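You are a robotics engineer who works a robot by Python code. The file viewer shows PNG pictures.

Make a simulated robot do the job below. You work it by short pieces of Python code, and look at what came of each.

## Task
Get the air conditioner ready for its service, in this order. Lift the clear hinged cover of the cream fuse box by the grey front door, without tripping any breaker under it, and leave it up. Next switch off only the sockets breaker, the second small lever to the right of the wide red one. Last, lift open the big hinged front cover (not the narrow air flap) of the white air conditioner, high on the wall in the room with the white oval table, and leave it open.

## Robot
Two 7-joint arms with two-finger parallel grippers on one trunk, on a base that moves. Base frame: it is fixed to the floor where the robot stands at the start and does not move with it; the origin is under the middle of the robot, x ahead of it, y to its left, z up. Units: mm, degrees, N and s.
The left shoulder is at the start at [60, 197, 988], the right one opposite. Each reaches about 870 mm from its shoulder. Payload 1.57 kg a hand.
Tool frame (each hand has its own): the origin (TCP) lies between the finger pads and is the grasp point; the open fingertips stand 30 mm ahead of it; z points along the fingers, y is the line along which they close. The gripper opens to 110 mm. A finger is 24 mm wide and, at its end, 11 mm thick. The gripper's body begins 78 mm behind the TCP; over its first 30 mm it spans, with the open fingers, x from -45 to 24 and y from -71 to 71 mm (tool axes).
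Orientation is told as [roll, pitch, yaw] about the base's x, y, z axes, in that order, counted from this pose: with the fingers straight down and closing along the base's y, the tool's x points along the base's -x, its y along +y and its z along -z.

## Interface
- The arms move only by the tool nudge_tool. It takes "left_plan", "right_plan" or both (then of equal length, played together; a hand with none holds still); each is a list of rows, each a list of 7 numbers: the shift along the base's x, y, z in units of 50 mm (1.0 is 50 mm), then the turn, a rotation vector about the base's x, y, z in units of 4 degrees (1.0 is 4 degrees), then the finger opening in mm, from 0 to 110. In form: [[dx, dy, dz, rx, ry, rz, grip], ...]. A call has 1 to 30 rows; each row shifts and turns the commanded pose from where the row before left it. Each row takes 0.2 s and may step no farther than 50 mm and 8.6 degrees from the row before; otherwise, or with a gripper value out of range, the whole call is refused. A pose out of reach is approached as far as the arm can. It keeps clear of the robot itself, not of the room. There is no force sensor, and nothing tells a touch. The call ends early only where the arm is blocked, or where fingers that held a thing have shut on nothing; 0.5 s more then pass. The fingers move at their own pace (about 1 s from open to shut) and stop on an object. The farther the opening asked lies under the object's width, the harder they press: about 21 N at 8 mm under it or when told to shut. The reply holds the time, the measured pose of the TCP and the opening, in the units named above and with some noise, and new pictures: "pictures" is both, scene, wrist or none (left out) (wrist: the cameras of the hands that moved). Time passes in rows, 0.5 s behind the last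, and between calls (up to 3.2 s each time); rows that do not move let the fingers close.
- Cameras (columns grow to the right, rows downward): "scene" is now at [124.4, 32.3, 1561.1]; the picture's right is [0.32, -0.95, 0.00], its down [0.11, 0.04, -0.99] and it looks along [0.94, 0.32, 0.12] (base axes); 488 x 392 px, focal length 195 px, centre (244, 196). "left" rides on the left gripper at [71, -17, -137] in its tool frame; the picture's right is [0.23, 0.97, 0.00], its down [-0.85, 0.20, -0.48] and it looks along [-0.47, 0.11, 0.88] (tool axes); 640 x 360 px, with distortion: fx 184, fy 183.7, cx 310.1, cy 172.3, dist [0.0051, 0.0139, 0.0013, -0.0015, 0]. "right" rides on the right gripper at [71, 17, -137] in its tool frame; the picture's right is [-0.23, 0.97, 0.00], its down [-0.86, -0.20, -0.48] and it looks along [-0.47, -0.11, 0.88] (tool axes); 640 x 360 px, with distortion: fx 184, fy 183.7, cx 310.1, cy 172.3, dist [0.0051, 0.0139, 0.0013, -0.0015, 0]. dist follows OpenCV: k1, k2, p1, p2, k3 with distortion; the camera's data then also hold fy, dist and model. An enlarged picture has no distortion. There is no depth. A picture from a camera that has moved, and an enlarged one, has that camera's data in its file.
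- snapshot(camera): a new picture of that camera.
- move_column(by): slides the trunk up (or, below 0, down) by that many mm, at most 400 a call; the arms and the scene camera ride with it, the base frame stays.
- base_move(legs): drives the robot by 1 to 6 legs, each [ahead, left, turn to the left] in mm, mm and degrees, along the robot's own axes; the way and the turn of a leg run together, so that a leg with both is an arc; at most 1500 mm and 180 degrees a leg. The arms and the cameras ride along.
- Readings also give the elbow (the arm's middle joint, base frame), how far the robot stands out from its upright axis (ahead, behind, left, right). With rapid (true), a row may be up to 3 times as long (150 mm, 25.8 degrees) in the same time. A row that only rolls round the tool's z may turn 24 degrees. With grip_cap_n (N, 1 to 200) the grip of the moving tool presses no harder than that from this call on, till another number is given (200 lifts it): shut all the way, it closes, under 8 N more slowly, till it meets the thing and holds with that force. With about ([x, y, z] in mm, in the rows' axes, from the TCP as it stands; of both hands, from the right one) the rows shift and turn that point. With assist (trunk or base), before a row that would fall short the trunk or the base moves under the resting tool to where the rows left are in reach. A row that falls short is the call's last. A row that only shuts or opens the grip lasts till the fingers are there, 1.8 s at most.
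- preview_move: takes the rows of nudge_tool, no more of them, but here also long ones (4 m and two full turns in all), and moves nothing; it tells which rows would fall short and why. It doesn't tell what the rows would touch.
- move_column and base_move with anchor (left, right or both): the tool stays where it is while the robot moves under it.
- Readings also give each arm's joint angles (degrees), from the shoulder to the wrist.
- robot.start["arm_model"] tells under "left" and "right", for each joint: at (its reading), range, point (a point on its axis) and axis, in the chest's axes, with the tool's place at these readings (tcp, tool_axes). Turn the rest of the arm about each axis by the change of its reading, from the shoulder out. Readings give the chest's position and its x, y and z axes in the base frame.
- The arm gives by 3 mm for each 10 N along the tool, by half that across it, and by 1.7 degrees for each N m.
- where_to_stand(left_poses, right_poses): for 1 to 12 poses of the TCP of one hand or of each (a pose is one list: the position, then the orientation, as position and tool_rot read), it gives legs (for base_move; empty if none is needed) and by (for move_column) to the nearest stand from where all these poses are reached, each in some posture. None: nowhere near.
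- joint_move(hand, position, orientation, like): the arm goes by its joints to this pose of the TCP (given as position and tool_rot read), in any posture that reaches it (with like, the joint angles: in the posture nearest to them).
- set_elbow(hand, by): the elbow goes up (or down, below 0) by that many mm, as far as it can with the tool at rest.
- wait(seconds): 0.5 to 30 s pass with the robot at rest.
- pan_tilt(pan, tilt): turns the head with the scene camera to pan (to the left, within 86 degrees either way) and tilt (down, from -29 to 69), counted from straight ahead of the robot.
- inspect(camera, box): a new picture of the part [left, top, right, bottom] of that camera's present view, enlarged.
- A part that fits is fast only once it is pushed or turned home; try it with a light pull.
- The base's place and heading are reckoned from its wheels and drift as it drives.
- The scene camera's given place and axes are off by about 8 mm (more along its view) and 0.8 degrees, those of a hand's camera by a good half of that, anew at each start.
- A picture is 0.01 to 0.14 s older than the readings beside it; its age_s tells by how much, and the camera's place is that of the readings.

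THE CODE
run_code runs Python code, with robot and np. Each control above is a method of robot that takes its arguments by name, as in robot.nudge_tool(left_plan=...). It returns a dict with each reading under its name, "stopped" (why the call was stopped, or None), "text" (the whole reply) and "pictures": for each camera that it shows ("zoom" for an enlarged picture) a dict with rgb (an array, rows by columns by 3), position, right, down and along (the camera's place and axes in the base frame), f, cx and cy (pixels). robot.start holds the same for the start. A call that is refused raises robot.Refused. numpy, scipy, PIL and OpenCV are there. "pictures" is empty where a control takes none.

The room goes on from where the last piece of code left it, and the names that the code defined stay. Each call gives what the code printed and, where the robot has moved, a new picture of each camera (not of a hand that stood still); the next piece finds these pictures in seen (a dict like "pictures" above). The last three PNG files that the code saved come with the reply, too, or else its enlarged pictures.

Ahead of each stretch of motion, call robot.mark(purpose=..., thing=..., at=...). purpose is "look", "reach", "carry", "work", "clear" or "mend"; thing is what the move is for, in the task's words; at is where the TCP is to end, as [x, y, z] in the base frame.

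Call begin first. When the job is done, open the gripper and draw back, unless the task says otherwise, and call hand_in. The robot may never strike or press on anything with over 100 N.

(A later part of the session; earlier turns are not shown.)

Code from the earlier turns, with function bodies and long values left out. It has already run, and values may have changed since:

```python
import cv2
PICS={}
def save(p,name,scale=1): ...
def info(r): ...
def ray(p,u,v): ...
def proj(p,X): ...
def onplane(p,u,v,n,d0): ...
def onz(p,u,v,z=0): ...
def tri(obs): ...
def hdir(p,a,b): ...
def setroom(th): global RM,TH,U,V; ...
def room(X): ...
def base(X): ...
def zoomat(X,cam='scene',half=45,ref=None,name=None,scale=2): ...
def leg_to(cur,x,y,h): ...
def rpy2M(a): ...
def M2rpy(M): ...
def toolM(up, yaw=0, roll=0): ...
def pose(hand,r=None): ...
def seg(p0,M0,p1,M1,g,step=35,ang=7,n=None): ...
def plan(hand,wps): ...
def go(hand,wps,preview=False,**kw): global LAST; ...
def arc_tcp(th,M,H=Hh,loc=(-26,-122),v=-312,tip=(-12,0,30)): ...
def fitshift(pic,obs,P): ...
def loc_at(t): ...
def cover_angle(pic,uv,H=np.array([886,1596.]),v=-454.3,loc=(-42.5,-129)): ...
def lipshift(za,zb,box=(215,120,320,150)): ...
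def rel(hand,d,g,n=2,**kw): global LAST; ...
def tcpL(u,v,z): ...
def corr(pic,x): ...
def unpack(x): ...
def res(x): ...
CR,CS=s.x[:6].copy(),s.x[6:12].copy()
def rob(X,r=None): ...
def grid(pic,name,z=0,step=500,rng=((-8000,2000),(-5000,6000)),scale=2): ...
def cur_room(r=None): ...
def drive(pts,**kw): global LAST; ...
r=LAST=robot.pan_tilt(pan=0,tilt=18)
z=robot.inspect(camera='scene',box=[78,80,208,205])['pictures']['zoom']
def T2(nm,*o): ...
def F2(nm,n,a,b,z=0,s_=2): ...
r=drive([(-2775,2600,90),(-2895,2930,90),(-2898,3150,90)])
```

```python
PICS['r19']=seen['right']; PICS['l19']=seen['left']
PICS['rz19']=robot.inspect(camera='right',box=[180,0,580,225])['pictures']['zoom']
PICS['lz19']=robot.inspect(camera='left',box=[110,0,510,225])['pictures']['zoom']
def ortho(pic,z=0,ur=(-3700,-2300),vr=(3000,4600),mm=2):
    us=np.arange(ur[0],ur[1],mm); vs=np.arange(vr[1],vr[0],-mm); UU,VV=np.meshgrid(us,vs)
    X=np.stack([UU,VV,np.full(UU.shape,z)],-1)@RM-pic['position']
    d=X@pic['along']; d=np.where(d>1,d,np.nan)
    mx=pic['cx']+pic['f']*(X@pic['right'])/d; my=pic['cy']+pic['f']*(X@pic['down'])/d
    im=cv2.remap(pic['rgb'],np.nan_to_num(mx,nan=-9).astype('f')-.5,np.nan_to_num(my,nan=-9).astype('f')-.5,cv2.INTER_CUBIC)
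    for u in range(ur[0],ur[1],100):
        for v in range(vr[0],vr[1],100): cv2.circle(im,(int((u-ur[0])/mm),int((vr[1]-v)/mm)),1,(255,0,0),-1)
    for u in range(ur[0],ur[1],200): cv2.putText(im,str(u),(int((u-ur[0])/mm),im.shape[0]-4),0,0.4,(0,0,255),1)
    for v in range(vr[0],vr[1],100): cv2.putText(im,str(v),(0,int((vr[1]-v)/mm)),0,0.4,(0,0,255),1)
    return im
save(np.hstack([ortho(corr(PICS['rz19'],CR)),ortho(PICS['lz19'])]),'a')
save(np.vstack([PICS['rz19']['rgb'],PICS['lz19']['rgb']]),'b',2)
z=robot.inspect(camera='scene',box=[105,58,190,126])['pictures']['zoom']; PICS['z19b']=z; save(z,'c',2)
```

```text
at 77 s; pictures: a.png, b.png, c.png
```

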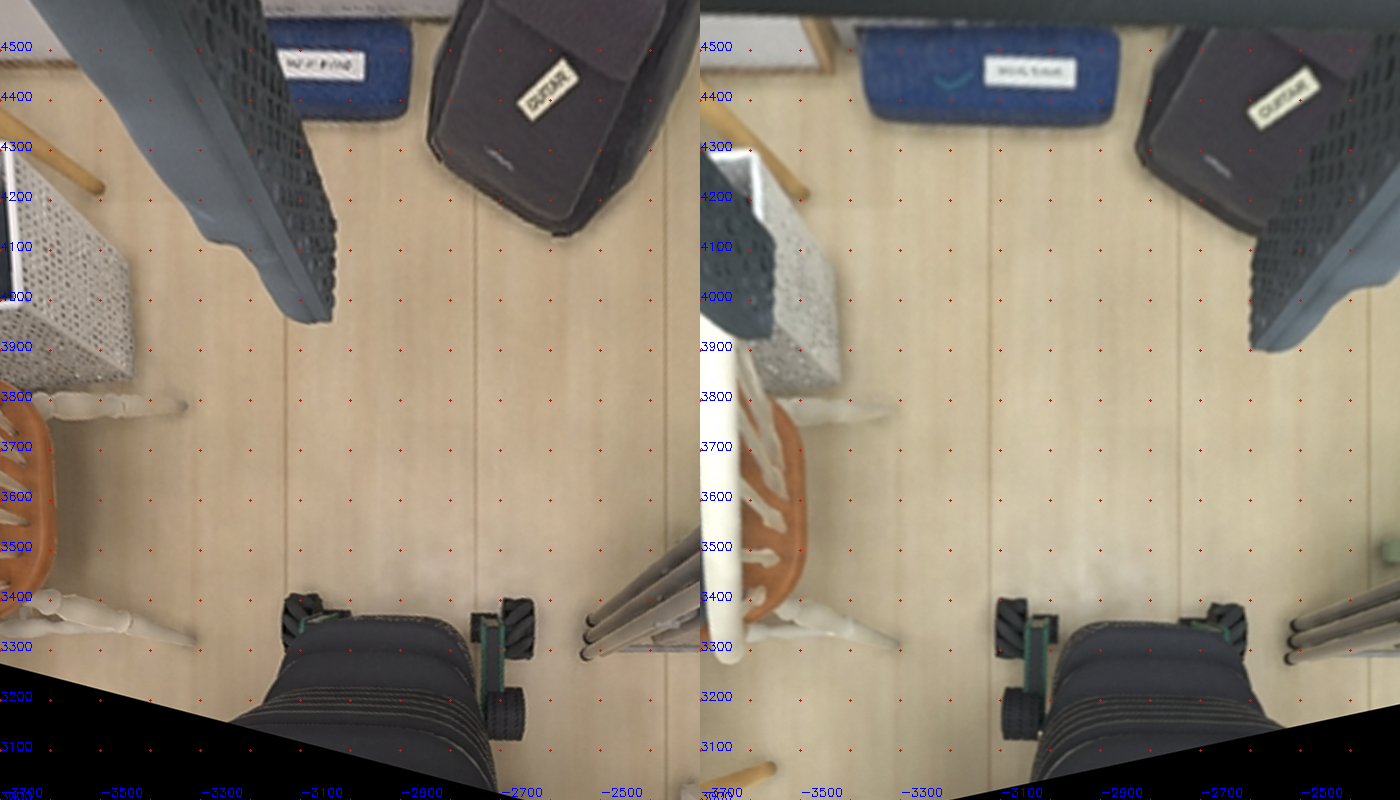

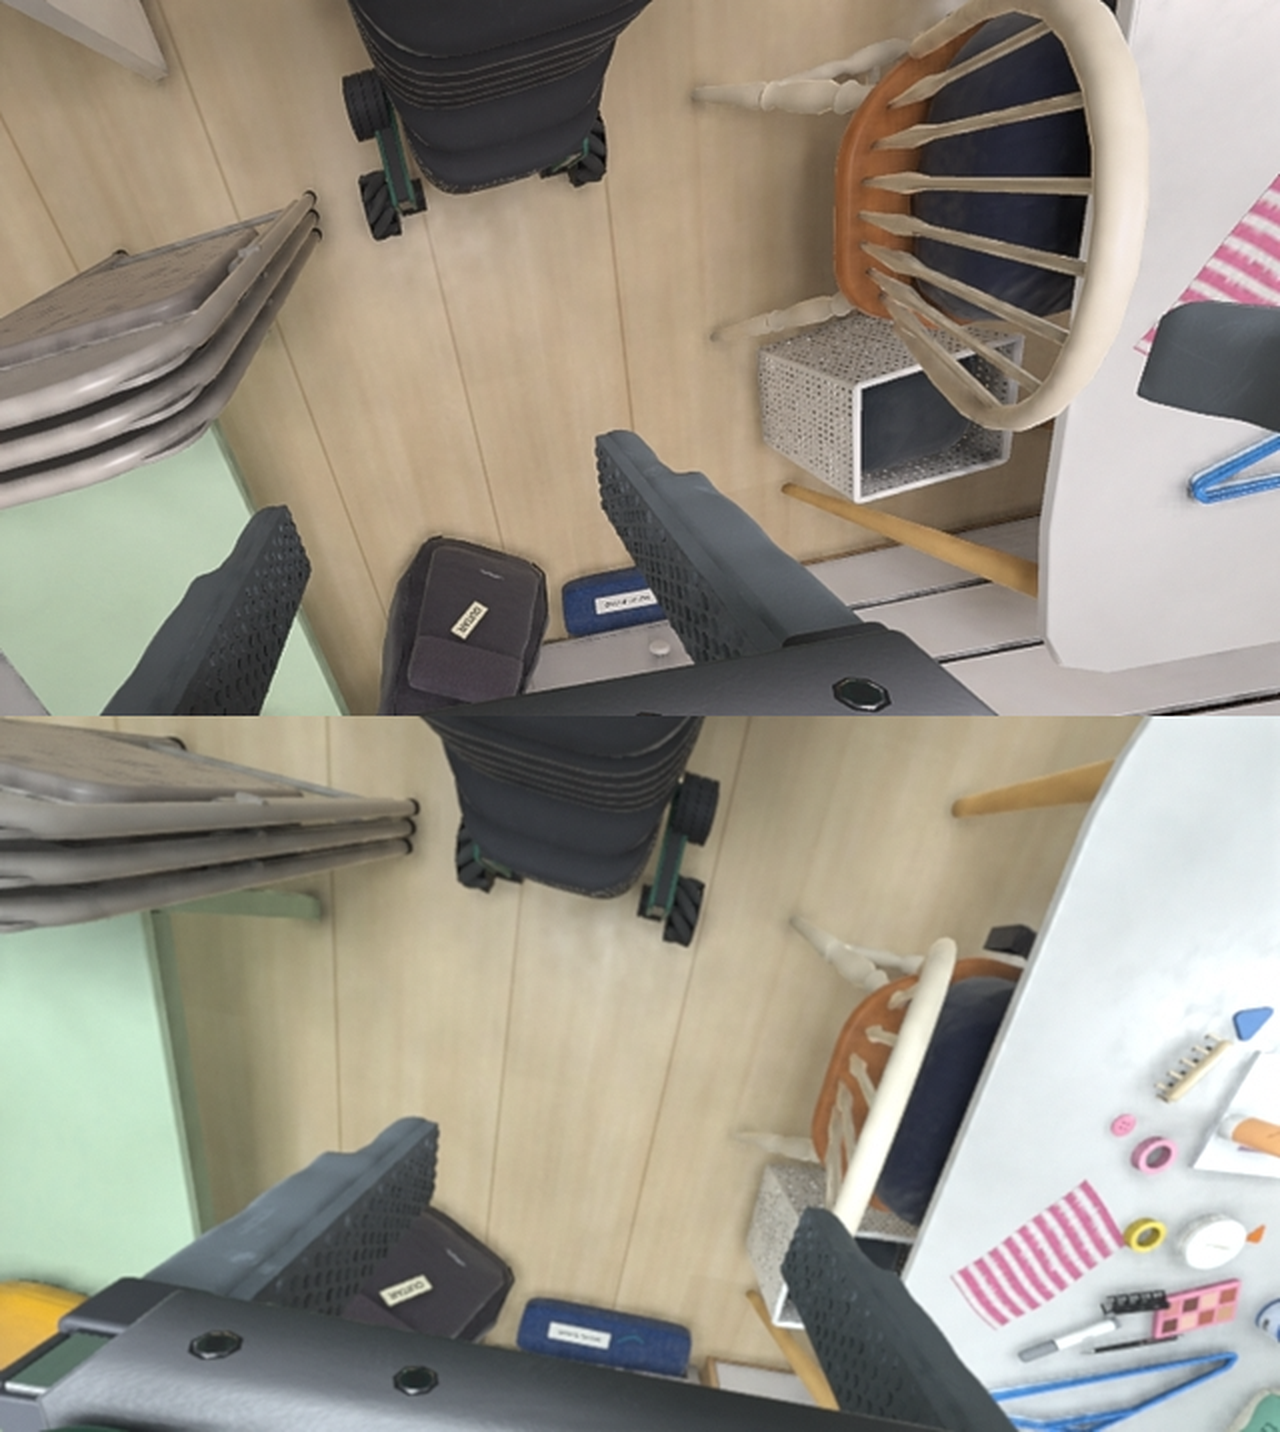

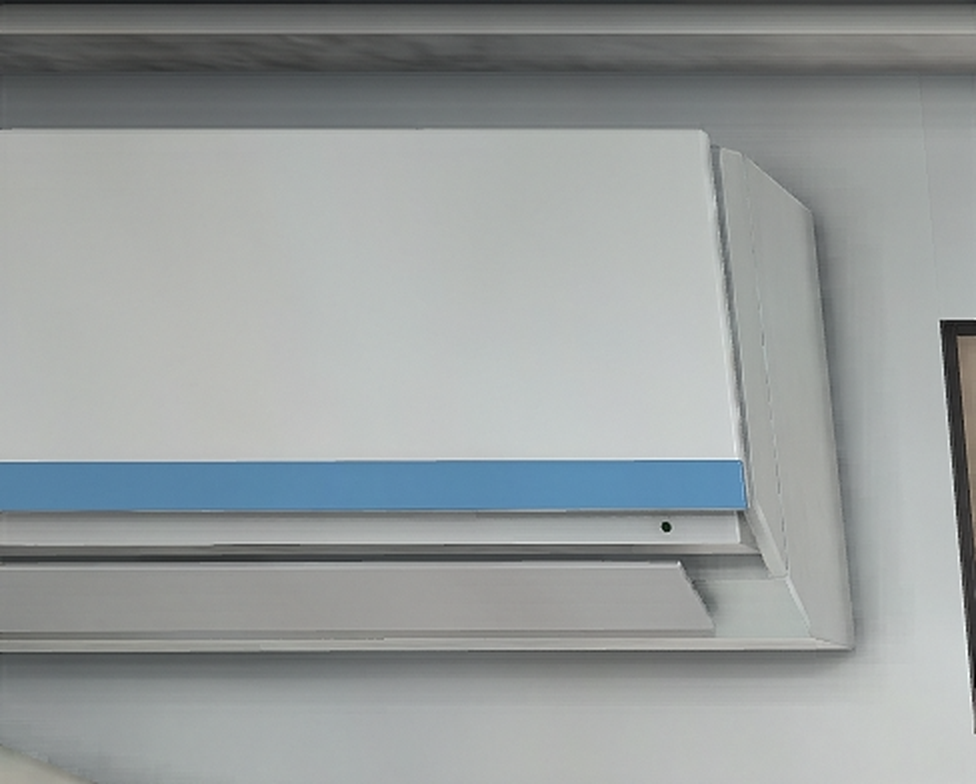

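```python
T2('AC TR',('z17b',686,100),('z18b',709,74),('z19b',705,130)); T2('AC BR',('z17b',695,243),('z18b',721,202),('z19b',745,510))
T2('AC TR',('z18b',709,74),('z19b',705,130)); T2('AC BR',('z18b',721,202),('z19b',745,510))
T2('dot',('z17b',662,250),('z18b',693,207),('z19b',666,527));T2('flapRT',('z17b',668,264),('z18b',696,219),('z19b',680,563));T2('backBR',('z17b',723,292),('z18b',754,246),('z19b',853,648))
T2('chair back',('rz19',1105,185),('lz19',893,1095-716)); T2('seat',('rz19',835,220),('lz19',822,1085-716)); T2('guitar L',('rz19',546,572),('lz19',514,1272-716)); T2('basket top',('rz19',859,499),('lz19',780,1323-716))
T2('guitar label',('rz19',469,620),('lz19',405,1292-716))
print(LAST['chest position'],LAST['robot x, y, heading'])
```

```text
AC TR [-3348.3  4709.5  2201.2] [np.float64(0.8), np.float64(0.2), np.float64(1.4)]
AC BR [-3347.4  4704.   2007.6] [np.float64(0.9), np.float64(0.1), np.float64(1.7)]
AC TR [-3350.6  4714.3  2201.5] [np.float64(0.1), np.float64(0.4)]
AC BR [-3350.2  4711.5  2007.4] [np.float64(0.1), np.float64(0.6)]
dot [-3398.4  4714.7  1999.7] [np.float64(0.4), np.float64(0.2), np.float64(1.4)]
flapRT [-3389.7  4702.9  1979.5] [np.float64(0.7), np.float64(0.9), np.float64(2.2)]
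backBR [-3343.6  4883.4  1947.6] [np.float64(0.5), np.float64(0.2), np.float64(1.6)]
chair back [-3203.2  3488.8   979.7] [np.float64(10.9), np.float64(8.3)]
seat [-3324.5  3550.8   470.5] [np.float64(0.7), np.float64(0.6)]
guitar L [-2845.5  4182.1   193.2] [np.float64(3.2), np.float64(3.3)]
basket top [-3438.7  4055.9   396.5] [np.float64(1.5), np.float64(1.3)]
guitar label [-2649.7  4157.6   373.8] [np.float64(1.3), np.float64(1.4)]
[-3977.7, 1494.0, 1286.2] [-3974.7, 1495.1, 115.3]
at 77 s; pictures: none, as the robot has not moved
```

```python
def poly(pts,d=15):
    o=[]
    for a,b in zip(pts[:-1],pts[1:]):
        a,b=np.array(a,float),np.array(b,float); n=int(np.linalg.norm(b-a)/d)+1; o+=[a+(b-a)*t for t in np.linspace(0,1,n+1)]
    return np.array(o)
def mkobs(gl=(-2845,4250)):
    low=np.vstack([poly([(-3312,3780),(-3400,3720)]),poly([(-3300,3310),(-3400,3380)]),poly([(-3425,3835),(-3430,4080),(-3600,4080)]),poly([(-3490,4215),(-3500,4215)]),poly([(-3350,4355),(-2880,4350)]),poly([(-2800,4400),gl,(-2730,4180),(-2595,4120),(-2560,4125),(-2450,4300)]),poly([(-2400,3280),(-2535,3280),(-2535,3370),(-2400,3400)])])
    high=np.vstack([low,poly([(-3300,3340),(-3215,3400),(-3195,3540),(-3215,3680),(-3300,3760)]),poly([(-2420,3450),(-2420,4300)]),poly([(-3420,3300),(-3500,4200)])])
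    return low,high
def rectd(P,x0,x1,y0,y1):
    dx=np.maximum(x0-P[:,0],P[:,0]-x1);dy=np.maximum(y0-P[:,1],P[:,1]-y1)
    return np.min(np.hypot(np.maximum(dx,0),np.maximum(dy,0))+np.minimum(np.maximum(dx,dy),0))
def clear(u,v,h,OB):
    c,s_=np.cos(np.radians(h)),np.sin(np.radians(h)); Rm=np.array([[c,-s_],[s_,c]])
    return min(rectd((OB[0]-[u,v])@Rm,-290,288,-248,248),rectd((OB[1]-[u,v])@Rm,-331,255,-160,160))
tgt=np.array([-3375,4712,2005])
for gl in [(-2845,4250),(-2845,4190)]:
  OB=mkobs(gl)
  for h in list(range(0,200,15)):
    best=None
    for u in range(-3140,-2850,10):
        for v in range(3800,4150,10):
            if clear(u,v,h,OB)<30: continue
            for sgn in (1,-1):
                c,s_=np.cos(np.radians(h)),np.sin(np.radians(h))
                sh=np.array([u+58*c-sgn*197*s_,v+58*s_+sgn*197*c,1495]); d=np.linalg.norm(tgt-sh)
                if best is None or d<best[0]: best=(round(d),u,v,sgn)
    print(gl,h,best)
```

```text
(-2845, 4250) 0 None
(-2845, 4250) 15 (1010, -2870, 3800, 1)
(-2845, 4250) 30 None
(-2845, 4250) 45 None
(-2845, 4250) 60 (916, -2880, 3890, 1)
(-2845, 4250) 75 (927, -2930, 3880, 1)
(-2845, 4250) 90 (952, -3000, 3870, 1)
(-2845, 4250) 105 (902, -3070, 3970, 1)
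(-2845, 4250) 120 (936, -3040, 3940, -1)
(-2845, 4250) 135 (908, -3010, 3940, -1)
(-2845, 4250) 150 (853, -3020, 3960, -1)
(-2845, 4250) 165 (888, -2940, 3920, -1)
(-2845, 4250) 180 (916, -2930, 3860, -1)
(-2845, 4250) 195 (924, -2960, 3830, -1)
(-2845, 4190) 0 None
(-2845, 4190) 15 (1010, -2870, 3800, 1)
(-2845, 4190) 30 None
(-2845, 4190) 45 None
(-2845, 4190) 60 (964, -2870, 3830, 1)
(-2845, 4190) 75 (927, -2930, 3880, 1)
(-2845, 4190) 90 (960, -3000, 3860, 1)
(-2845, 4190) 105 (979, -3050, 3880, 1)
(-2845, 4190) 120 (936, -3040, 3940, -1)
(-2845, 4190) 135 (908, -3010, 3940, -1)
(-2845, 4190) 150 (853, -3020, 3960, -1)
(-2845, 4190) 165 (888, -2940, 3920, -1)
(-2845, 4190) 180 (916, -2930, 3860, -1)
(-2845, 4190) 195 (924, -2960, 3830, -1)
at 77 s; pictures: none, as the robot has not moved
```

```python
def cmap(OB,us,vs,hs):
    C=np.zeros((len(hs),len(us),len(vs)),'f'); UU,VV=np.meshgrid(us,vs,indexing='ij')
    for i,h in enumerate(hs):
        c,s_=np.cos(np.radians(h)),np.sin(np.radians(h)); m=np.full(UU.shape,1e9)
        for Pn,(x0,x1,y0,y1) in zip(OB,[(-290,288,-248,248),(-331,255,-160,160)]):
            du=Pn[:,0]-UU[...,None];dv=Pn[:,1]-VV[...,None]; x=c*du+s_*dv;y=-s_*du+c*dv
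            dx=np.maximum(x0-x,x-x1);dy=np.maximum(y0-y,y-y1)
            m=np.minimum(m,(np.hypot(np.maximum(dx,0),np.maximum(dy,0))+np.minimum(np.maximum(dx,dy),0)).min(-1))
        C[i]=m
    return C,UU,VV
us=np.arange(-3150,-2750,8);vs=np.arange(3500,4120,8);hs=np.arange(-30,200,4)
OB=mkobs((-2845,4220)); C,UU,VV=cmap(OB,us,vs,hs)
for i,h in enumerate(hs):
    c,s_=np.cos(np.radians(h)),np.sin(np.radians(h)); out=[]
    D=np.minimum(*[np.sqrt((UU+58*c-g*197*s_-tgt[0])**2+(VV+58*s_+g*197*c-tgt[1])**2+510**2) for g in (1,-1)])
    for m in (15,30):
        Dm=np.where(C[i]>=m,D,9999); j=np.unravel_index(Dm.argmin(),Dm.shape); out.append((int(Dm[j]),int(UU[j]),int(VV[j])))
    j=np.unravel_index(C[i].argmax(),UU.shape)
    print(h,out,'max clear',int(C[i][j]),UU[j],VV[j])
```

```text
-30 [(928, -3030, 3972), (947, -3014, 3956)] max clear 111 -2838 3796
-26 [(902, -3038, 3988), (920, -3022, 3972)] max clear 109 -2830 3812
-22 [(881, -3046, 3996), (899, -3030, 3980)] max clear 105 -2822 3828
-18 [(869, -3046, 3996), (975, -2926, 3932)] max clear 96 -2814 3828
-14 [(945, -2950, 3940), (965, -2942, 3916)] max clear 86 -2798 3820
-10 [(926, -2974, 3932), (978, -2926, 3892)] max clear 83 -2782 3812
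-6 [(912, -2990, 3924), (1004, -2886, 3868)] max clear 85 -2782 3804
-2 [(999, -2886, 3860), (1032, -2846, 3844)] max clear 93 -2774 3772
2 [(1008, -2870, 3844), (1027, -2854, 3828)] max clear 94 -2782 3764
6 [(999, -2878, 3836), (1024, -2862, 3812)] max clear 93 -2790 3748
10 [(992, -2886, 3828), (1017, -2870, 3804)] max clear 91 -2790 3732
14 [(980, -2894, 3828), (1014, -2870, 3796)] max clear 84 -2798 3724
18 [(978, -2894, 3820), (1007, -2870, 3796)] max clear 78 -2790 3708
22 [(972, -2894, 3820), (1010, -2862, 3788)] max clear 73 -2790 3708
26 [(967, -2894, 3820), (1004, -2862, 3788)] max clear 66 -2790 3716
30 [(972, -2886, 3812), (1009, -2854, 3780)] max clear 61 -2782 3692
34 [(968, -2886, 3812), (1010, -2846, 3780)] max clear 61 -2782 3716
38 [(969, -2878, 3812), (1014, -2830, 3780)] max clear 62 -2782 3724
42 [(975, -2862, 3812), (1007, -2830, 3788)] max clear 65 -2782 3732
46 [(972, -2854, 3820), (996, -2838, 3796)] max clear 72 -2790 3572
50 [(938, -2878, 3852), (991, -2838, 3804)] max clear 83 -2790 3588
54 [(898, -2910, 3892), (967, -2854, 3828)] max clear 90 -2790 3628
58 [(907, -2894, 3892), (940, -2870, 3860)] max clear 102 -2798 3612
62 [(901, -2902, 3900), (928, -2878, 3876)] max clear 114 -2798 3652
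66 [(888, -2918, 3916), (915, -2894, 3892)] max clear 126 -2798 3700
70 [(889, -2934, 3916), (915, -2910, 3892)] max clear 132 -2806 3740
74 [(899, -2942, 3908), (922, -2926, 3884)] max clear 132 -2822 3748
78 [(908, -2958, 3900), (932, -2942, 3876)] max clear 133 -2846 3740
82 [(918, -2982, 3892), (943, -2958, 3868)] max clear 134 -2870 3732
86 [(924, -2998, 3892), (947, -2982, 3868)] max clear 131 -2902 3556
90 [(936, -3022, 3884), (960, -2998, 3860)] max clear 130 -2902 3716
94 [(945, -3038, 3884), (967, -3022, 3860)] max clear 128 -2918 3716
98 [(954, -3054, 3884), (976, -3038, 3860)] max clear 129 -2918 3708
102 [(870, -3086, 3996), (995, -3038, 3852)] max clear 125 -2910 3708
106 [(887, -3094, 3988), (903, -3070, 3972)] max clear 125 -2894 3700
110 [(905, -3102, 3980), (920, -3078, 3964)] max clear 118 -2894 3708
114 [(905, -3094, 3972), (927, -3070, 3956)] max clear 114 -2878 3708
118 [(910, -3070, 3964), (933, -3046, 3948)] max clear 111 -2862 3700
122 [(916, -3046, 3956), (934, -3030, 3940)] max clear 110 -2846 3708
126 [(908, -3038, 3956), (927, -3022, 3940)] max clear 100 -2846 3724
130 [(897, -3038, 3956), (915, -3022, 3940)] max clear 97 -2854 3668
134 [(890, -3030, 3956), (908, -3014, 3940)] max clear 94 -2862 3684
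138 [(879, -3030, 3956), (898, -3014, 3940)] max clear 89 -2862 3708
142 [(864, -3030, 3964), (882, -3014, 3948)] max clear 89 -2870 3732
146 [(853, -3022, 3972), (871, -3006, 3956)] max clear 86 -2870 3748
150 [(836, -3038, 3972), (849, -3022, 3964)] max clear 87 -2878 3780
154 [(818, -3038, 3988), (836, -3022, 3972)] max clear 90 -2878 3804
158 [(802, -3046, 3996), (819, -3030, 3980)] max clear 91 -2878 3836
162 [(787, -3054, 4004), (892, -2926, 3932)] max clear 94 -2886 3852
166 [(864, -2958, 3940), (884, -2950, 3916)] max clear 86 -2870 3844
170 [(857, -2974, 3932), (876, -2966, 3908)] max clear 81 -2862 3828
174 [(851, -2990, 3924), (880, -2974, 3892)] max clear 88 -2854 3804
178 [(855, -2998, 3908), (894, -2958, 3876)] max clear 92 -2854 3788
182 [(859, -2998, 3900), (918, -2934, 3852)] max clear 97 -2854 3756
186 [(887, -2966, 3876), (919, -2942, 3844)] max clear 96 -2862 3732
190 [(898, -2966, 3860), (922, -2950, 3836)] max clear 93 -2870 3732
194 [(896, -2974, 3860), (920, -2958, 3836)] max clear 90 -2870 3724
198 [(902, -2982, 3852), (928, -2958, 3828)] max clear 86 -2870 3732
at 77 s; pictures: none, as the robot has not moved
```

```python
robot.mark(purpose='reach',thing='front cover of the air conditioner',at=base([-2870,4090,1300]).tolist())
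r=drive([(-2895,3480,90),(-2885,3705,108)]); print(r['text'][-100:])
PICS['s20']=r['pictures']['scene']
PICS['rz20']=robot.inspect(camera='right',box=[180,0,580,225])['pictures']['zoom']
PICS['lz20']=robot.inspect(camera='left',box=[90,0,490,225])['pictures']['zoom']
save(np.hstack([ortho(corr(PICS['rz20'],CR)),ortho(PICS['lz20'])]),'a')
save(np.vstack([PICS['rz20']['rgb'],PICS['lz20']['rgb']]),'b',2)
PICS['z20b']=zoomat(base([-3400,4712,2050]),half=45,name='c',ref=PICS['s20'])
```

```text
[[358.2  20.3   1.4]
 [221.6 -45.3  18. ]]
now [-2891.7  3708.6   108.3] None [414.0, 331.0, 305.0, 343.0]
06, 0.7082, -0.0009], [-0.7082, -0.706, 0.0002], [-0.0005, 0.0008, 1.0]]
head pan, tilt: [0.0, 18.1]
at 82 s; pictures: scene, right, left, a.png, b.png, c.png
```

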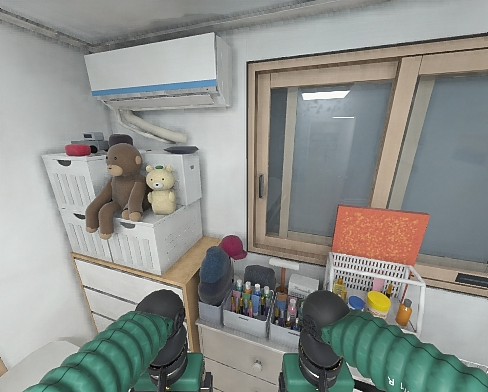

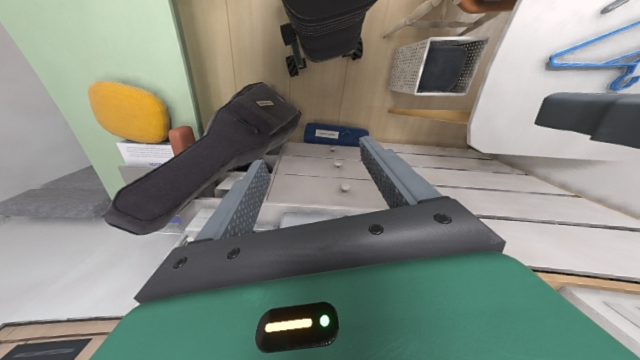

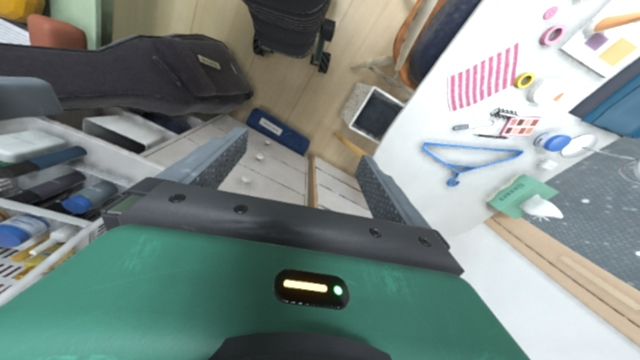

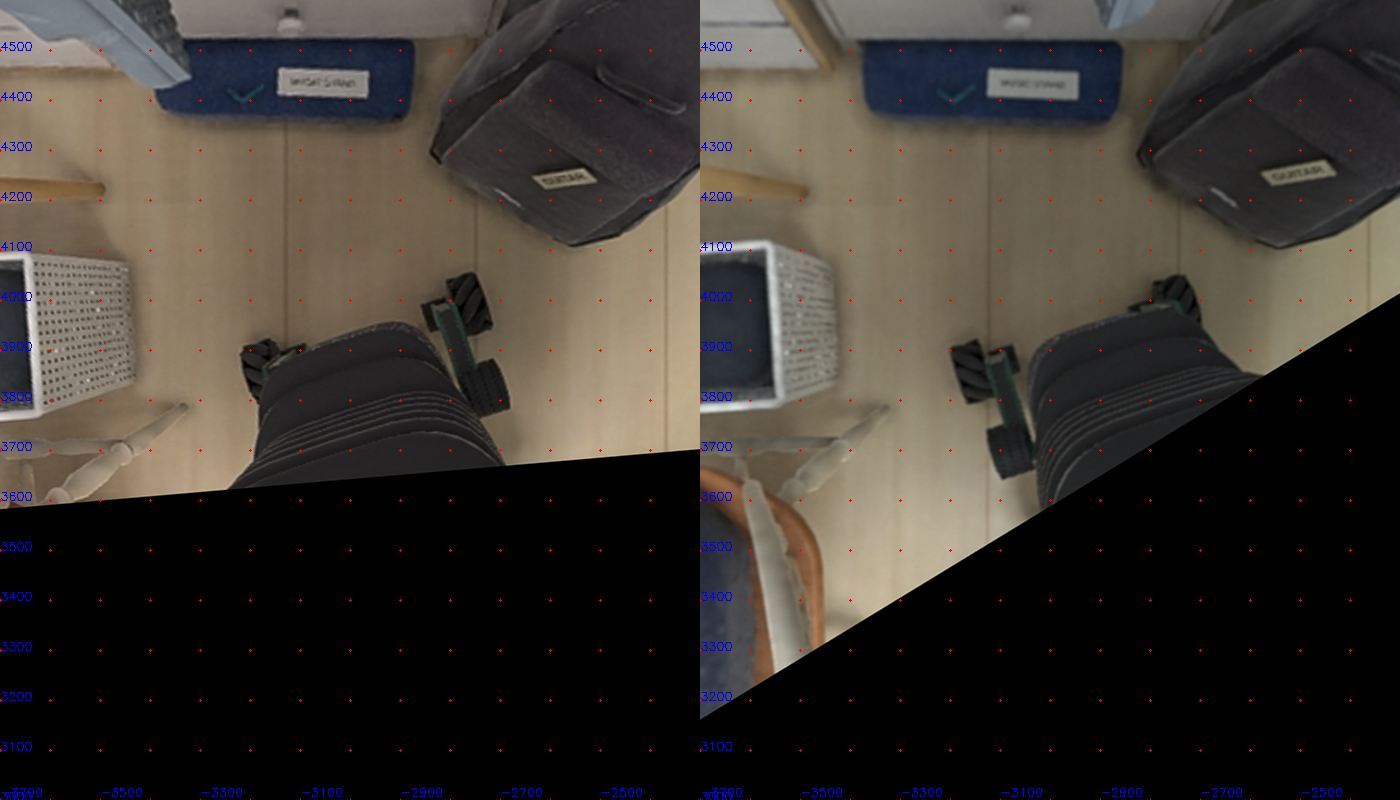

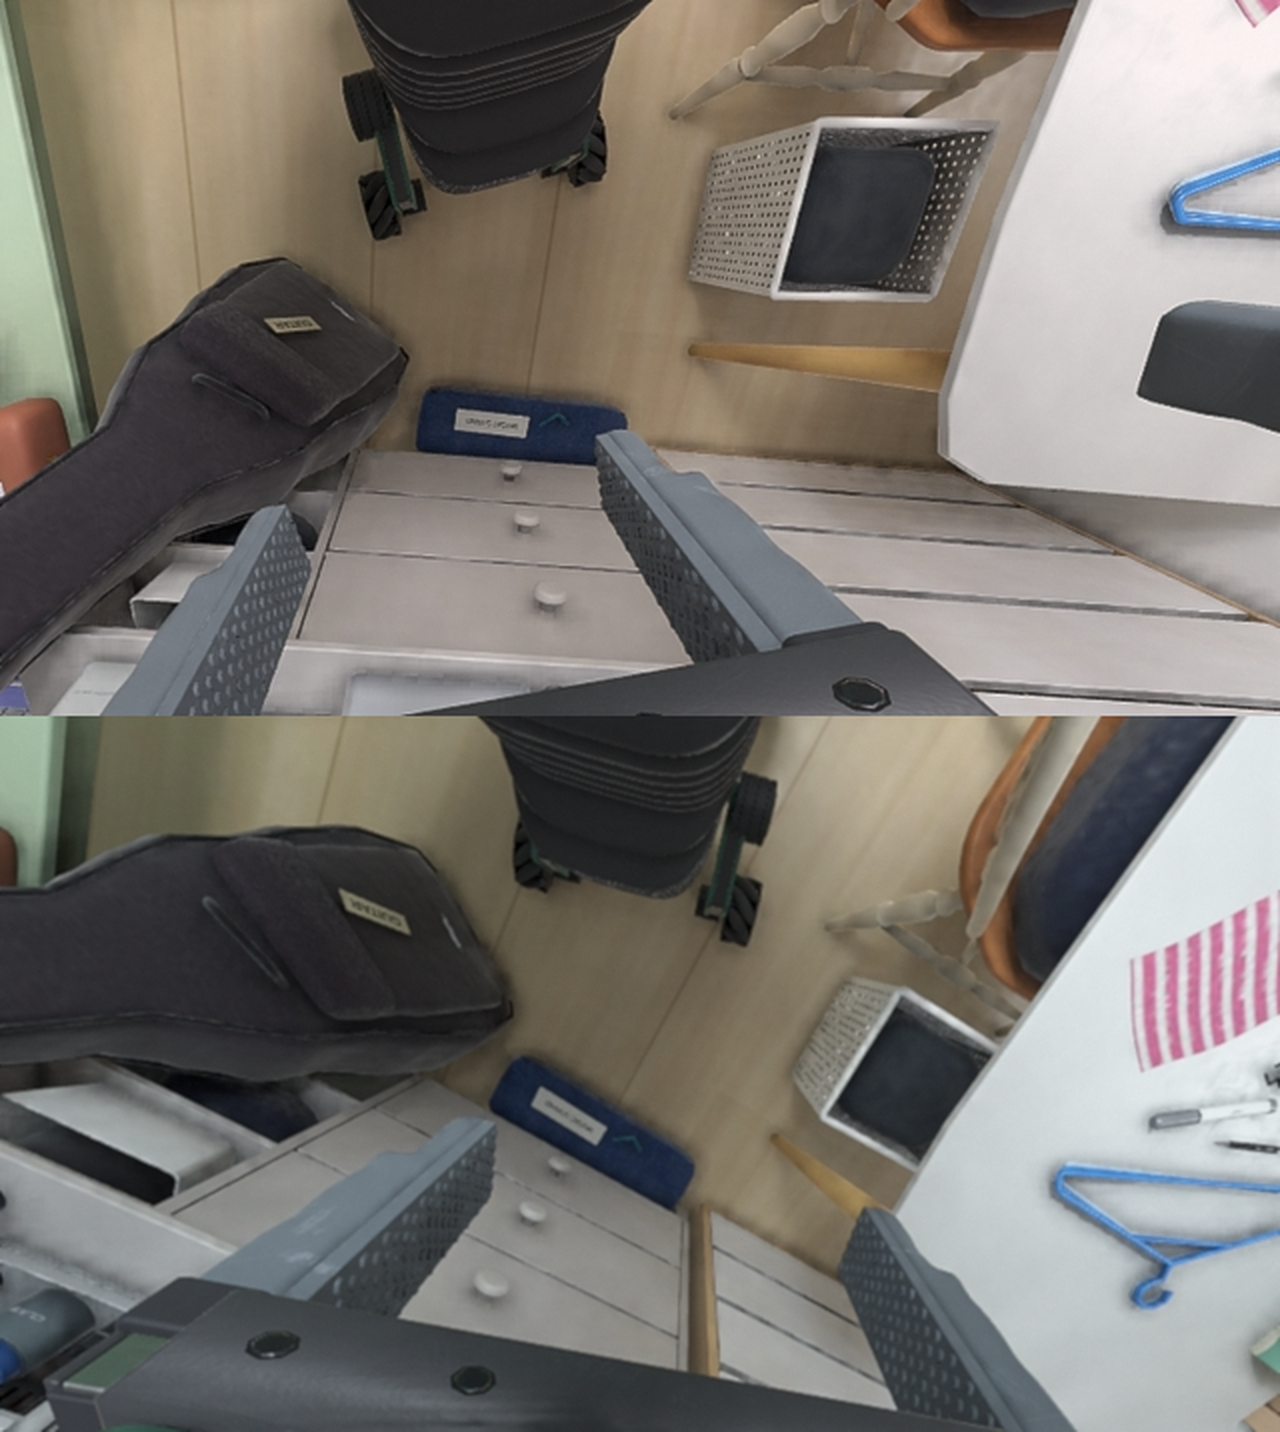

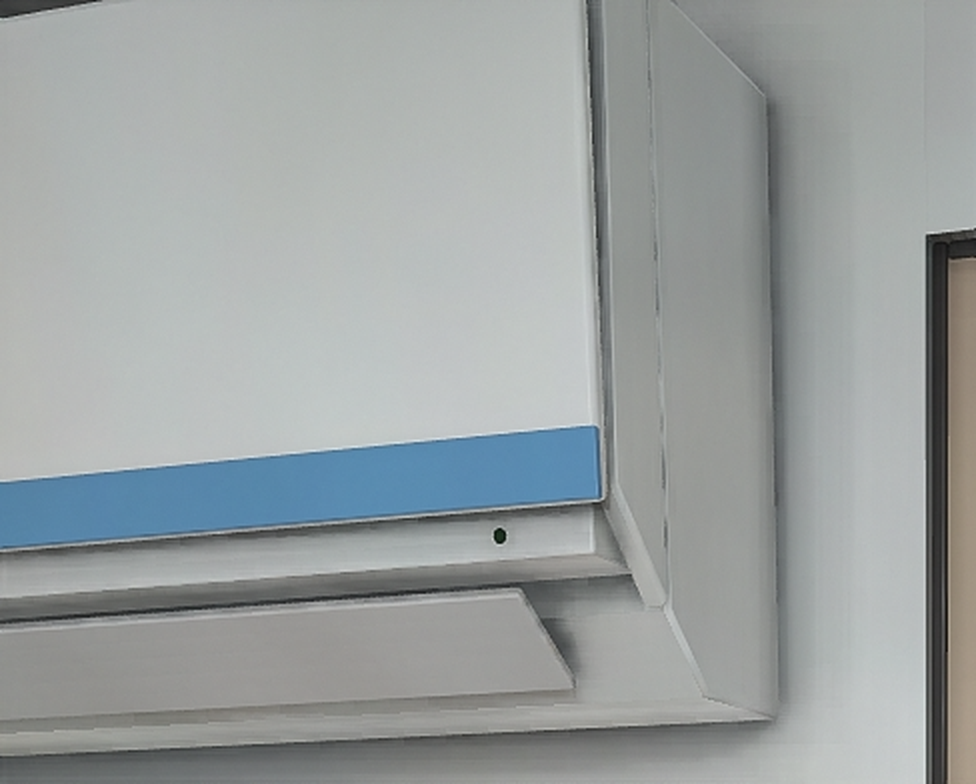

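```python
for nm,a,b in [('blueTR',(742,461),(595,427)),('blueBR',(745,509),(599,497)),('dot',(666,527),(500,536)),('stripBR',(739,544),(594,553)),('flapRT',(680,563),(520,590)),('flapRB',(715,630),(574,685)),('backBR',(853,648),(777,718)),('backTR',(812,211),(765,95)),('cheekB',(785,576),(666,608)),('cheekF',(749,505),(613,483)),('bodyB',(810,637),(703,696))]:
    T2(nm,('z19b',*a),('z20b',*b))
def mkobs():
    low=np.vstack([poly([(-3318,3787),(-3400,3720)]),poly([(-3300,3310),(-3400,3380)]),poly([(-3420,3830),(-3430,4080),(-3600,4080)]),poly([(-3485,4215),(-3500,4215)]),poly([(-3350,4355),(-2880,4345)]),poly([(-2800,4400),(-2842,4290),(-2838,4260),(-2590,4092),(-2500,4130),(-2400,4230)]),poly([(-2400,3280),(-2535,3280),(-2535,3370),(-2400,3400)])])
    high=np.vstack([low,poly([(-3300,3340),(-3215,3400),(-3190,3540),(-3215,3680),(-3300,3760)]),poly([(-2420,3450),(-2420,4300)]),poly([(-3420,3300),(-3500,4200)]),poly([(-2535,3370),(-2535,3490),(-2400,3500)])])
    return low,high
OB=mkobs(); us=np.arange(-3150,-2800,5);vs=np.arange(3650,4100,5);hs=np.arange(92,172,2); C,UU,VV=cmap(OB,us,vs,hs)
for i,h in enumerate(hs):
    c,s_=np.cos(np.radians(h)),np.sin(np.radians(h)); out=[]
    D=np.minimum(*[np.sqrt((UU+58*c-g*197*s_-tgt[0])**2+(VV+58*s_+g*197*c-tgt[1])**2+510**2) for g in (1,-1)])
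    for m in (15,25,35):
        Dm=np.where(C[i]>=m,D,9999); j=np.unravel_index(Dm.argmin(),Dm.shape); out.append((int(Dm[j]),int(UU[j]),int(VV[j])))
    j=np.unravel_index(C[i].argmax(),UU.shape)
    print(h,out,'max clear',int(C[i][j]),UU[j],VV[j])
```

```text
blueTR [-3345.6  4699.7  2031.1] [np.float64(0.1), np.float64(0.3)]
blueBR [-3348.5  4706.1  2007.3] [np.float64(0.5), np.float64(0.8)]
dot [-3400.6  4719.7  1999. ] [np.float64(0.3), np.float64(0.3)]
stripBR [-3359.6  4722.6  1990.6] [np.float64(0.5), np.float64(0.8)]
flapRT [-3399.8  4733.4  1981.1] [np.float64(0.2), np.float64(0.2)]
flapRB [-3397.3  4775.1  1948.5] [np.float64(1.0), np.float64(1.5)]
backBR [-3348.7  4899.2  1947.5] [np.float64(0.5), np.float64(0.6)]
backTR [-3345.9  4890.7  2203.6] [np.float64(0.1), np.float64(0.0)]
cheekB [-3350.9  4774.8  1978.2] [np.float64(0.0), np.float64(0.1)]
cheekF [-3348.   4716.3  2012.5] [np.float64(2.3), np.float64(3.4)]
bodyB [-3349.7  4809.7  1946.9] [np.float64(0.5), np.float64(0.6)]
92 [(915, -3030, 3915), (938, -3015, 3890), (956, -3005, 3870)] max clear 125 -2910 3700
94 [(914, -3045, 3920), (933, -3030, 3900), (956, -3015, 3875)] max clear 125 -2915 3700
96 [(910, -3055, 3930), (933, -3040, 3905), (951, -3030, 3885)] max clear 125 -2920 3705
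98 [(848, -3080, 4010), (928, -3055, 3915), (947, -3040, 3895)] max clear 125 -2920 3700
100 [(861, -3085, 4000), (870, -3075, 3990), (947, -3050, 3900)] max clear 126 -2920 3705
102 [(870, -3090, 3995), (879, -3080, 3985), (897, -3065, 3965)] max clear 124 -2915 3700
104 [(880, -3095, 3990), (889, -3080, 3980), (898, -3070, 3970)] max clear 126 -2910 3700
106 [(889, -3100, 3985), (899, -3085, 3975), (908, -3070, 3965)] max clear 124 -2905 3700
108 [(899, -3100, 3980), (908, -3090, 3970), (918, -3075, 3960)] max clear 117 -2910 3715
110 [(909, -3105, 3975), (918, -3090, 3965), (928, -3075, 3955)] max clear 111 -2910 3725
112 [(909, -3100, 3970), (923, -3085, 3960), (937, -3070, 3950)] max clear 107 -2915 3740
114 [(912, -3090, 3965), (926, -3075, 3955), (940, -3060, 3945)] max clear 101 -2915 3750
116 [(913, -3075, 3965), (930, -3060, 3950), (945, -3045, 3940)] max clear 98 -2915 3760
118 [(915, -3065, 3960), (930, -3050, 3950), (941, -3040, 3940)] max clear 97 -2915 3765
120 [(918, -3055, 3955), (929, -3045, 3945), (941, -3035, 3935)] max clear 96 -2910 3770
122 [(914, -3050, 3955), (926, -3040, 3945), (938, -3030, 3935)] max clear 97 -2900 3770
124 [(911, -3045, 3955), (923, -3035, 3945), (937, -3020, 3935)] max clear 97 -2890 3770
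126 [(910, -3035, 3955), (923, -3030, 3940), (935, -3020, 3930)] max clear 96 -2880 3770
128 [(905, -3040, 3950), (917, -3030, 3940), (931, -3015, 3930)] max clear 95 -2870 3775
130 [(902, -3035, 3950), (914, -3025, 3940), (926, -3015, 3930)] max clear 96 -2860 3775
132 [(897, -3035, 3950), (911, -3020, 3940), (923, -3010, 3930)] max clear 94 -2855 3780
134 [(891, -3030, 3955), (905, -3020, 3940), (917, -3010, 3930)] max clear 91 -2860 3800
136 [(885, -3030, 3955), (897, -3020, 3945), (908, -3010, 3935)] max clear 90 -2860 3810
138 [(880, -3030, 3955), (891, -3020, 3945), (905, -3005, 3935)] max clear 89 -2865 3830
140 [(872, -3030, 3960), (886, -3020, 3945), (900, -3005, 3935)] max clear 87 -2865 3840
142 [(867, -3030, 3960), (880, -3015, 3950), (892, -3005, 3940)] max clear 90 -2875 3740
144 [(858, -3030, 3965), (870, -3020, 3955), (884, -3005, 3945)] max clear 92 -2875 3750
146 [(854, -3030, 3965), (865, -3020, 3955), (876, -3010, 3945)] max clear 91 -2875 3765
148 [(846, -3030, 3970), (857, -3020, 3960), (868, -3010, 3950)] max clear 89 -2880 3775
150 [(838, -3030, 3975), (849, -3020, 3965), (861, -3010, 3955)] max clear 91 -2880 3785
152 [(829, -3035, 3980), (840, -3025, 3970), (851, -3015, 3960)] max clear 92 -2880 3800
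154 [(821, -3035, 3985), (832, -3025, 3975), (843, -3015, 3965)] max clear 92 -2880 3815
156 [(812, -3040, 3990), (823, -3030, 3980), (834, -3020, 3970)] max clear 92 -2885 3820
158 [(803, -3045, 3995), (814, -3035, 3985), (825, -3025, 3975)] max clear 95 -2885 3835
160 [(791, -3050, 4005), (805, -3040, 3990), (911, -2925, 3910)] max clear 92 -2880 3835
162 [(786, -3055, 4005), (891, -2945, 3920), (903, -2940, 3905)] max clear 88 -2875 3830
164 [(787, -3060, 3995), (886, -2955, 3915), (901, -2950, 3895)] max clear 83 -2870 3825
166 [(865, -2970, 3930), (883, -2960, 3910), (896, -2955, 3895)] max clear 80 -2860 3815
168 [(864, -2975, 3925), (876, -2970, 3910), (892, -2965, 3890)] max clear 78 -2860 3815
170 [(857, -2985, 3925), (875, -2975, 3905), (887, -2970, 3890)] max clear 81 -2855 3800
at 82 s; pictures: none, as the robot has not moved
```

```python
def pathclear(pts):
    cur=cur_room(); out=[]
    for q in pts:
        lg=leg_to(cur,*q); m=1e9
        for t in np.linspace(0.05,1,20):
            th=np.radians(lg[2]*t); a=np.radians(cur[2])+th/2; d=np.array([[np.cos(a),-np.sin(a)],[np.sin(a),np.cos(a)]])@np.array(lg[:2])*t*np.sinc(th/2/np.pi)
            m=min(m,clear(cur[0]+d[0],cur[1]+d[1],cur[2]+lg[2]*t,OB))
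        out.append(round(m)); cur=np.array(q,float)
    return out
pts=[(-2872,3745,135),(-2900,3825,154)]
print(pathclear(pts+[(-3018,3967,155)]))
robot.mark(purpose='reach',thing='front cover of the air conditioner',at=base([-3170,4100,1300]).tolist())
r=drive(pts); print(r['text'][-100:])
PICS['rz21']=robot.inspect(camera='right',box=[130,0,530,225])['pictures']['zoom']
PICS['lz21']=robot.inspect(camera='left',box=[90,0,490,225])['pictures']['zoom']
save(np.hstack([ortho(corr(PICS['rz21'],CR)),ortho(PICS['lz21'])]),'a')
```

```text
[50, 66, 2]
[[ 20.8 -36.2  26.7]
 [ 69.6 -49.1  19. ]]
now [-2899.3  3821.4   153.7] None [416.0, 332.0, 295.0, 344.0]
-1.0, -0.0071, -0.0019], [0.0071, -1.0, 0.0004], [-0.0019, 0.0004, 1.0]]
head pan, tilt: [0.0, 18.1]
at 85 s; pictures: scene, right, left, a.png
```

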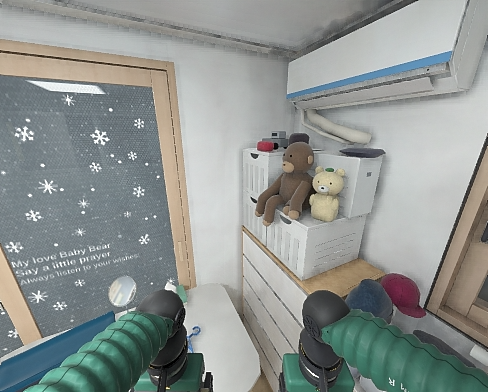

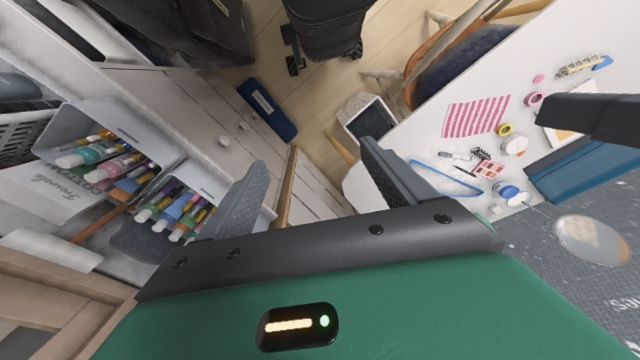

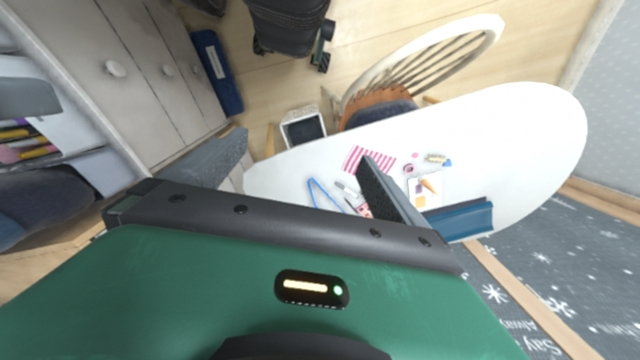

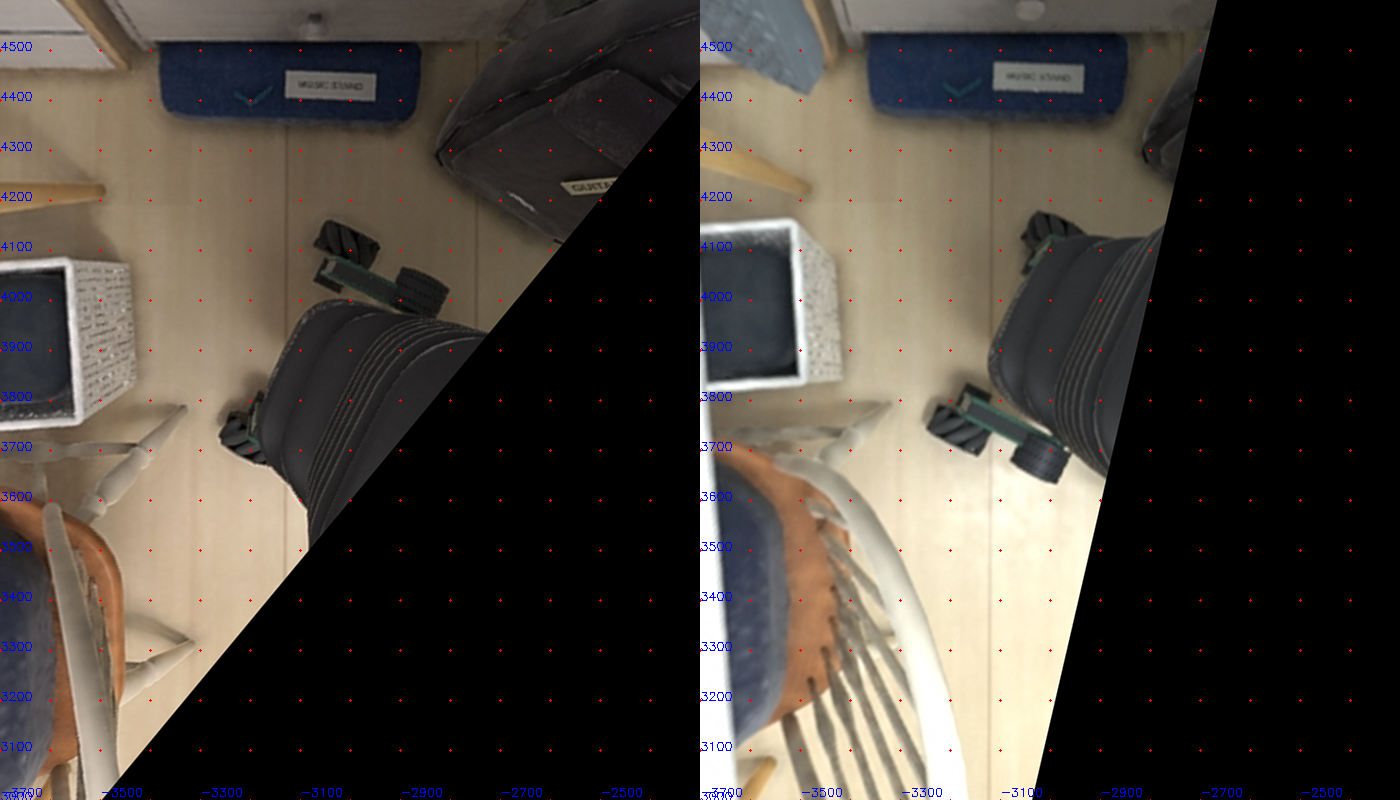

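```python
def clear(u,v,h,OB):
    c,s_=np.cos(np.radians(h)),np.sin(np.radians(h)); Rm=np.array([[c,-s_],[s_,c]])
    return min(rectd((OB[0]-[u,v])@Rm,-300,286,-247,247),rectd((OB[1]-[u,v])@Rm,-331,255,-160,160))
goal=(-3020,3970,154)
from scipy.optimize import minimize
best=[]
for h in (146,150,154,158):
    for u in range(-2980,-2900,10):
        for v in range(3870,3950,10):
            if clear(u,v,h,OB)>15: best.append((min(pathclear([(u,v,h),goal])),u,v,h))
print(sorted(best)[::-1][:8], clear(*goal,OB))
us=np.arange(-3080,-2850,4);vs=np.arange(3780,4020,4);hs=np.arange(140,162,2); C,UU,VV=cmap(OB,us,vs,hs)
from scipy import ndimage
for i,h in enumerate(hs):
    for m in range(45,5,-1):
        lab,_=ndimage.label(C[i]>=m,np.ones((3,3))); a=lab[np.argmin(abs(us+2890)),np.argmin(abs(vs-3820))]
        if a and UU[lab==a].min()<-2995: print(h,m); break
```

```text
[(34, -2910, 3940, 150), (34, -2910, 3940, 146), (34, -2910, 3930, 154), (34, -2910, 3930, 150), (34, -2910, 3930, 146), (34, -2910, 3920, 154), (34, -2910, 3920, 150), (34, -2910, 3920, 146)] 34.23675793383099
140 45
142 45
144 45
146 45
148 45
150 45
152 45
154 45
156 37
158 27
160 18
at 85 s; pictures: none, as the robot has not moved
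```

```python
pts=[(-2912,3920,151),(-3015,3968,153.5)]
print(pathclear(pts))
robot.mark(purpose='reach',thing='front cover of the air conditioner',at=base([-3280,4245,1300]).tolist())
r=drive(pts); print(r['text'][-100:], clear(*cur_room(),OB))
PICS['rz22']=robot.inspect(camera='right',box=[130,0,530,225])['pictures']['zoom']
PICS['lz22']=robot.inspect(camera='left',box=[90,0,490,225])['pictures']['zoom']
save(np.hstack([ortho(corr(PICS['rz22'],CR)),ortho(PICS['lz22'])]),'a')
r=LAST=robot.pan_tilt(pan=-34,tilt=-2); PICS['s22']=r['pictures']['scene']
PICS['z22']=zoomat(base([-3380,4740,2080]),half=62,name='b',ref=PICS['s22'])
PICS['z22b']=zoomat(base([-3370,4720,2000]),half=30,name='c',ref=PICS['s22'])
```

```text
[43, 34]
[[ 57.  -81.5  -2.7]
 [113.5   5.5   2.5]]
now [-3010.   3964.3   153.2] None [414.0, 322.0, 295.0, 344.0]
-1.0, -0.0009, -0.0008], [0.0009, -1.0, 0.0003], [-0.0008, 0.0003, 1.0]]
head pan, tilt: [0.0, 18.1] 37.59747552177816
at 89 s; pictures: scene, right, left, a.png, b.png, c.png
```

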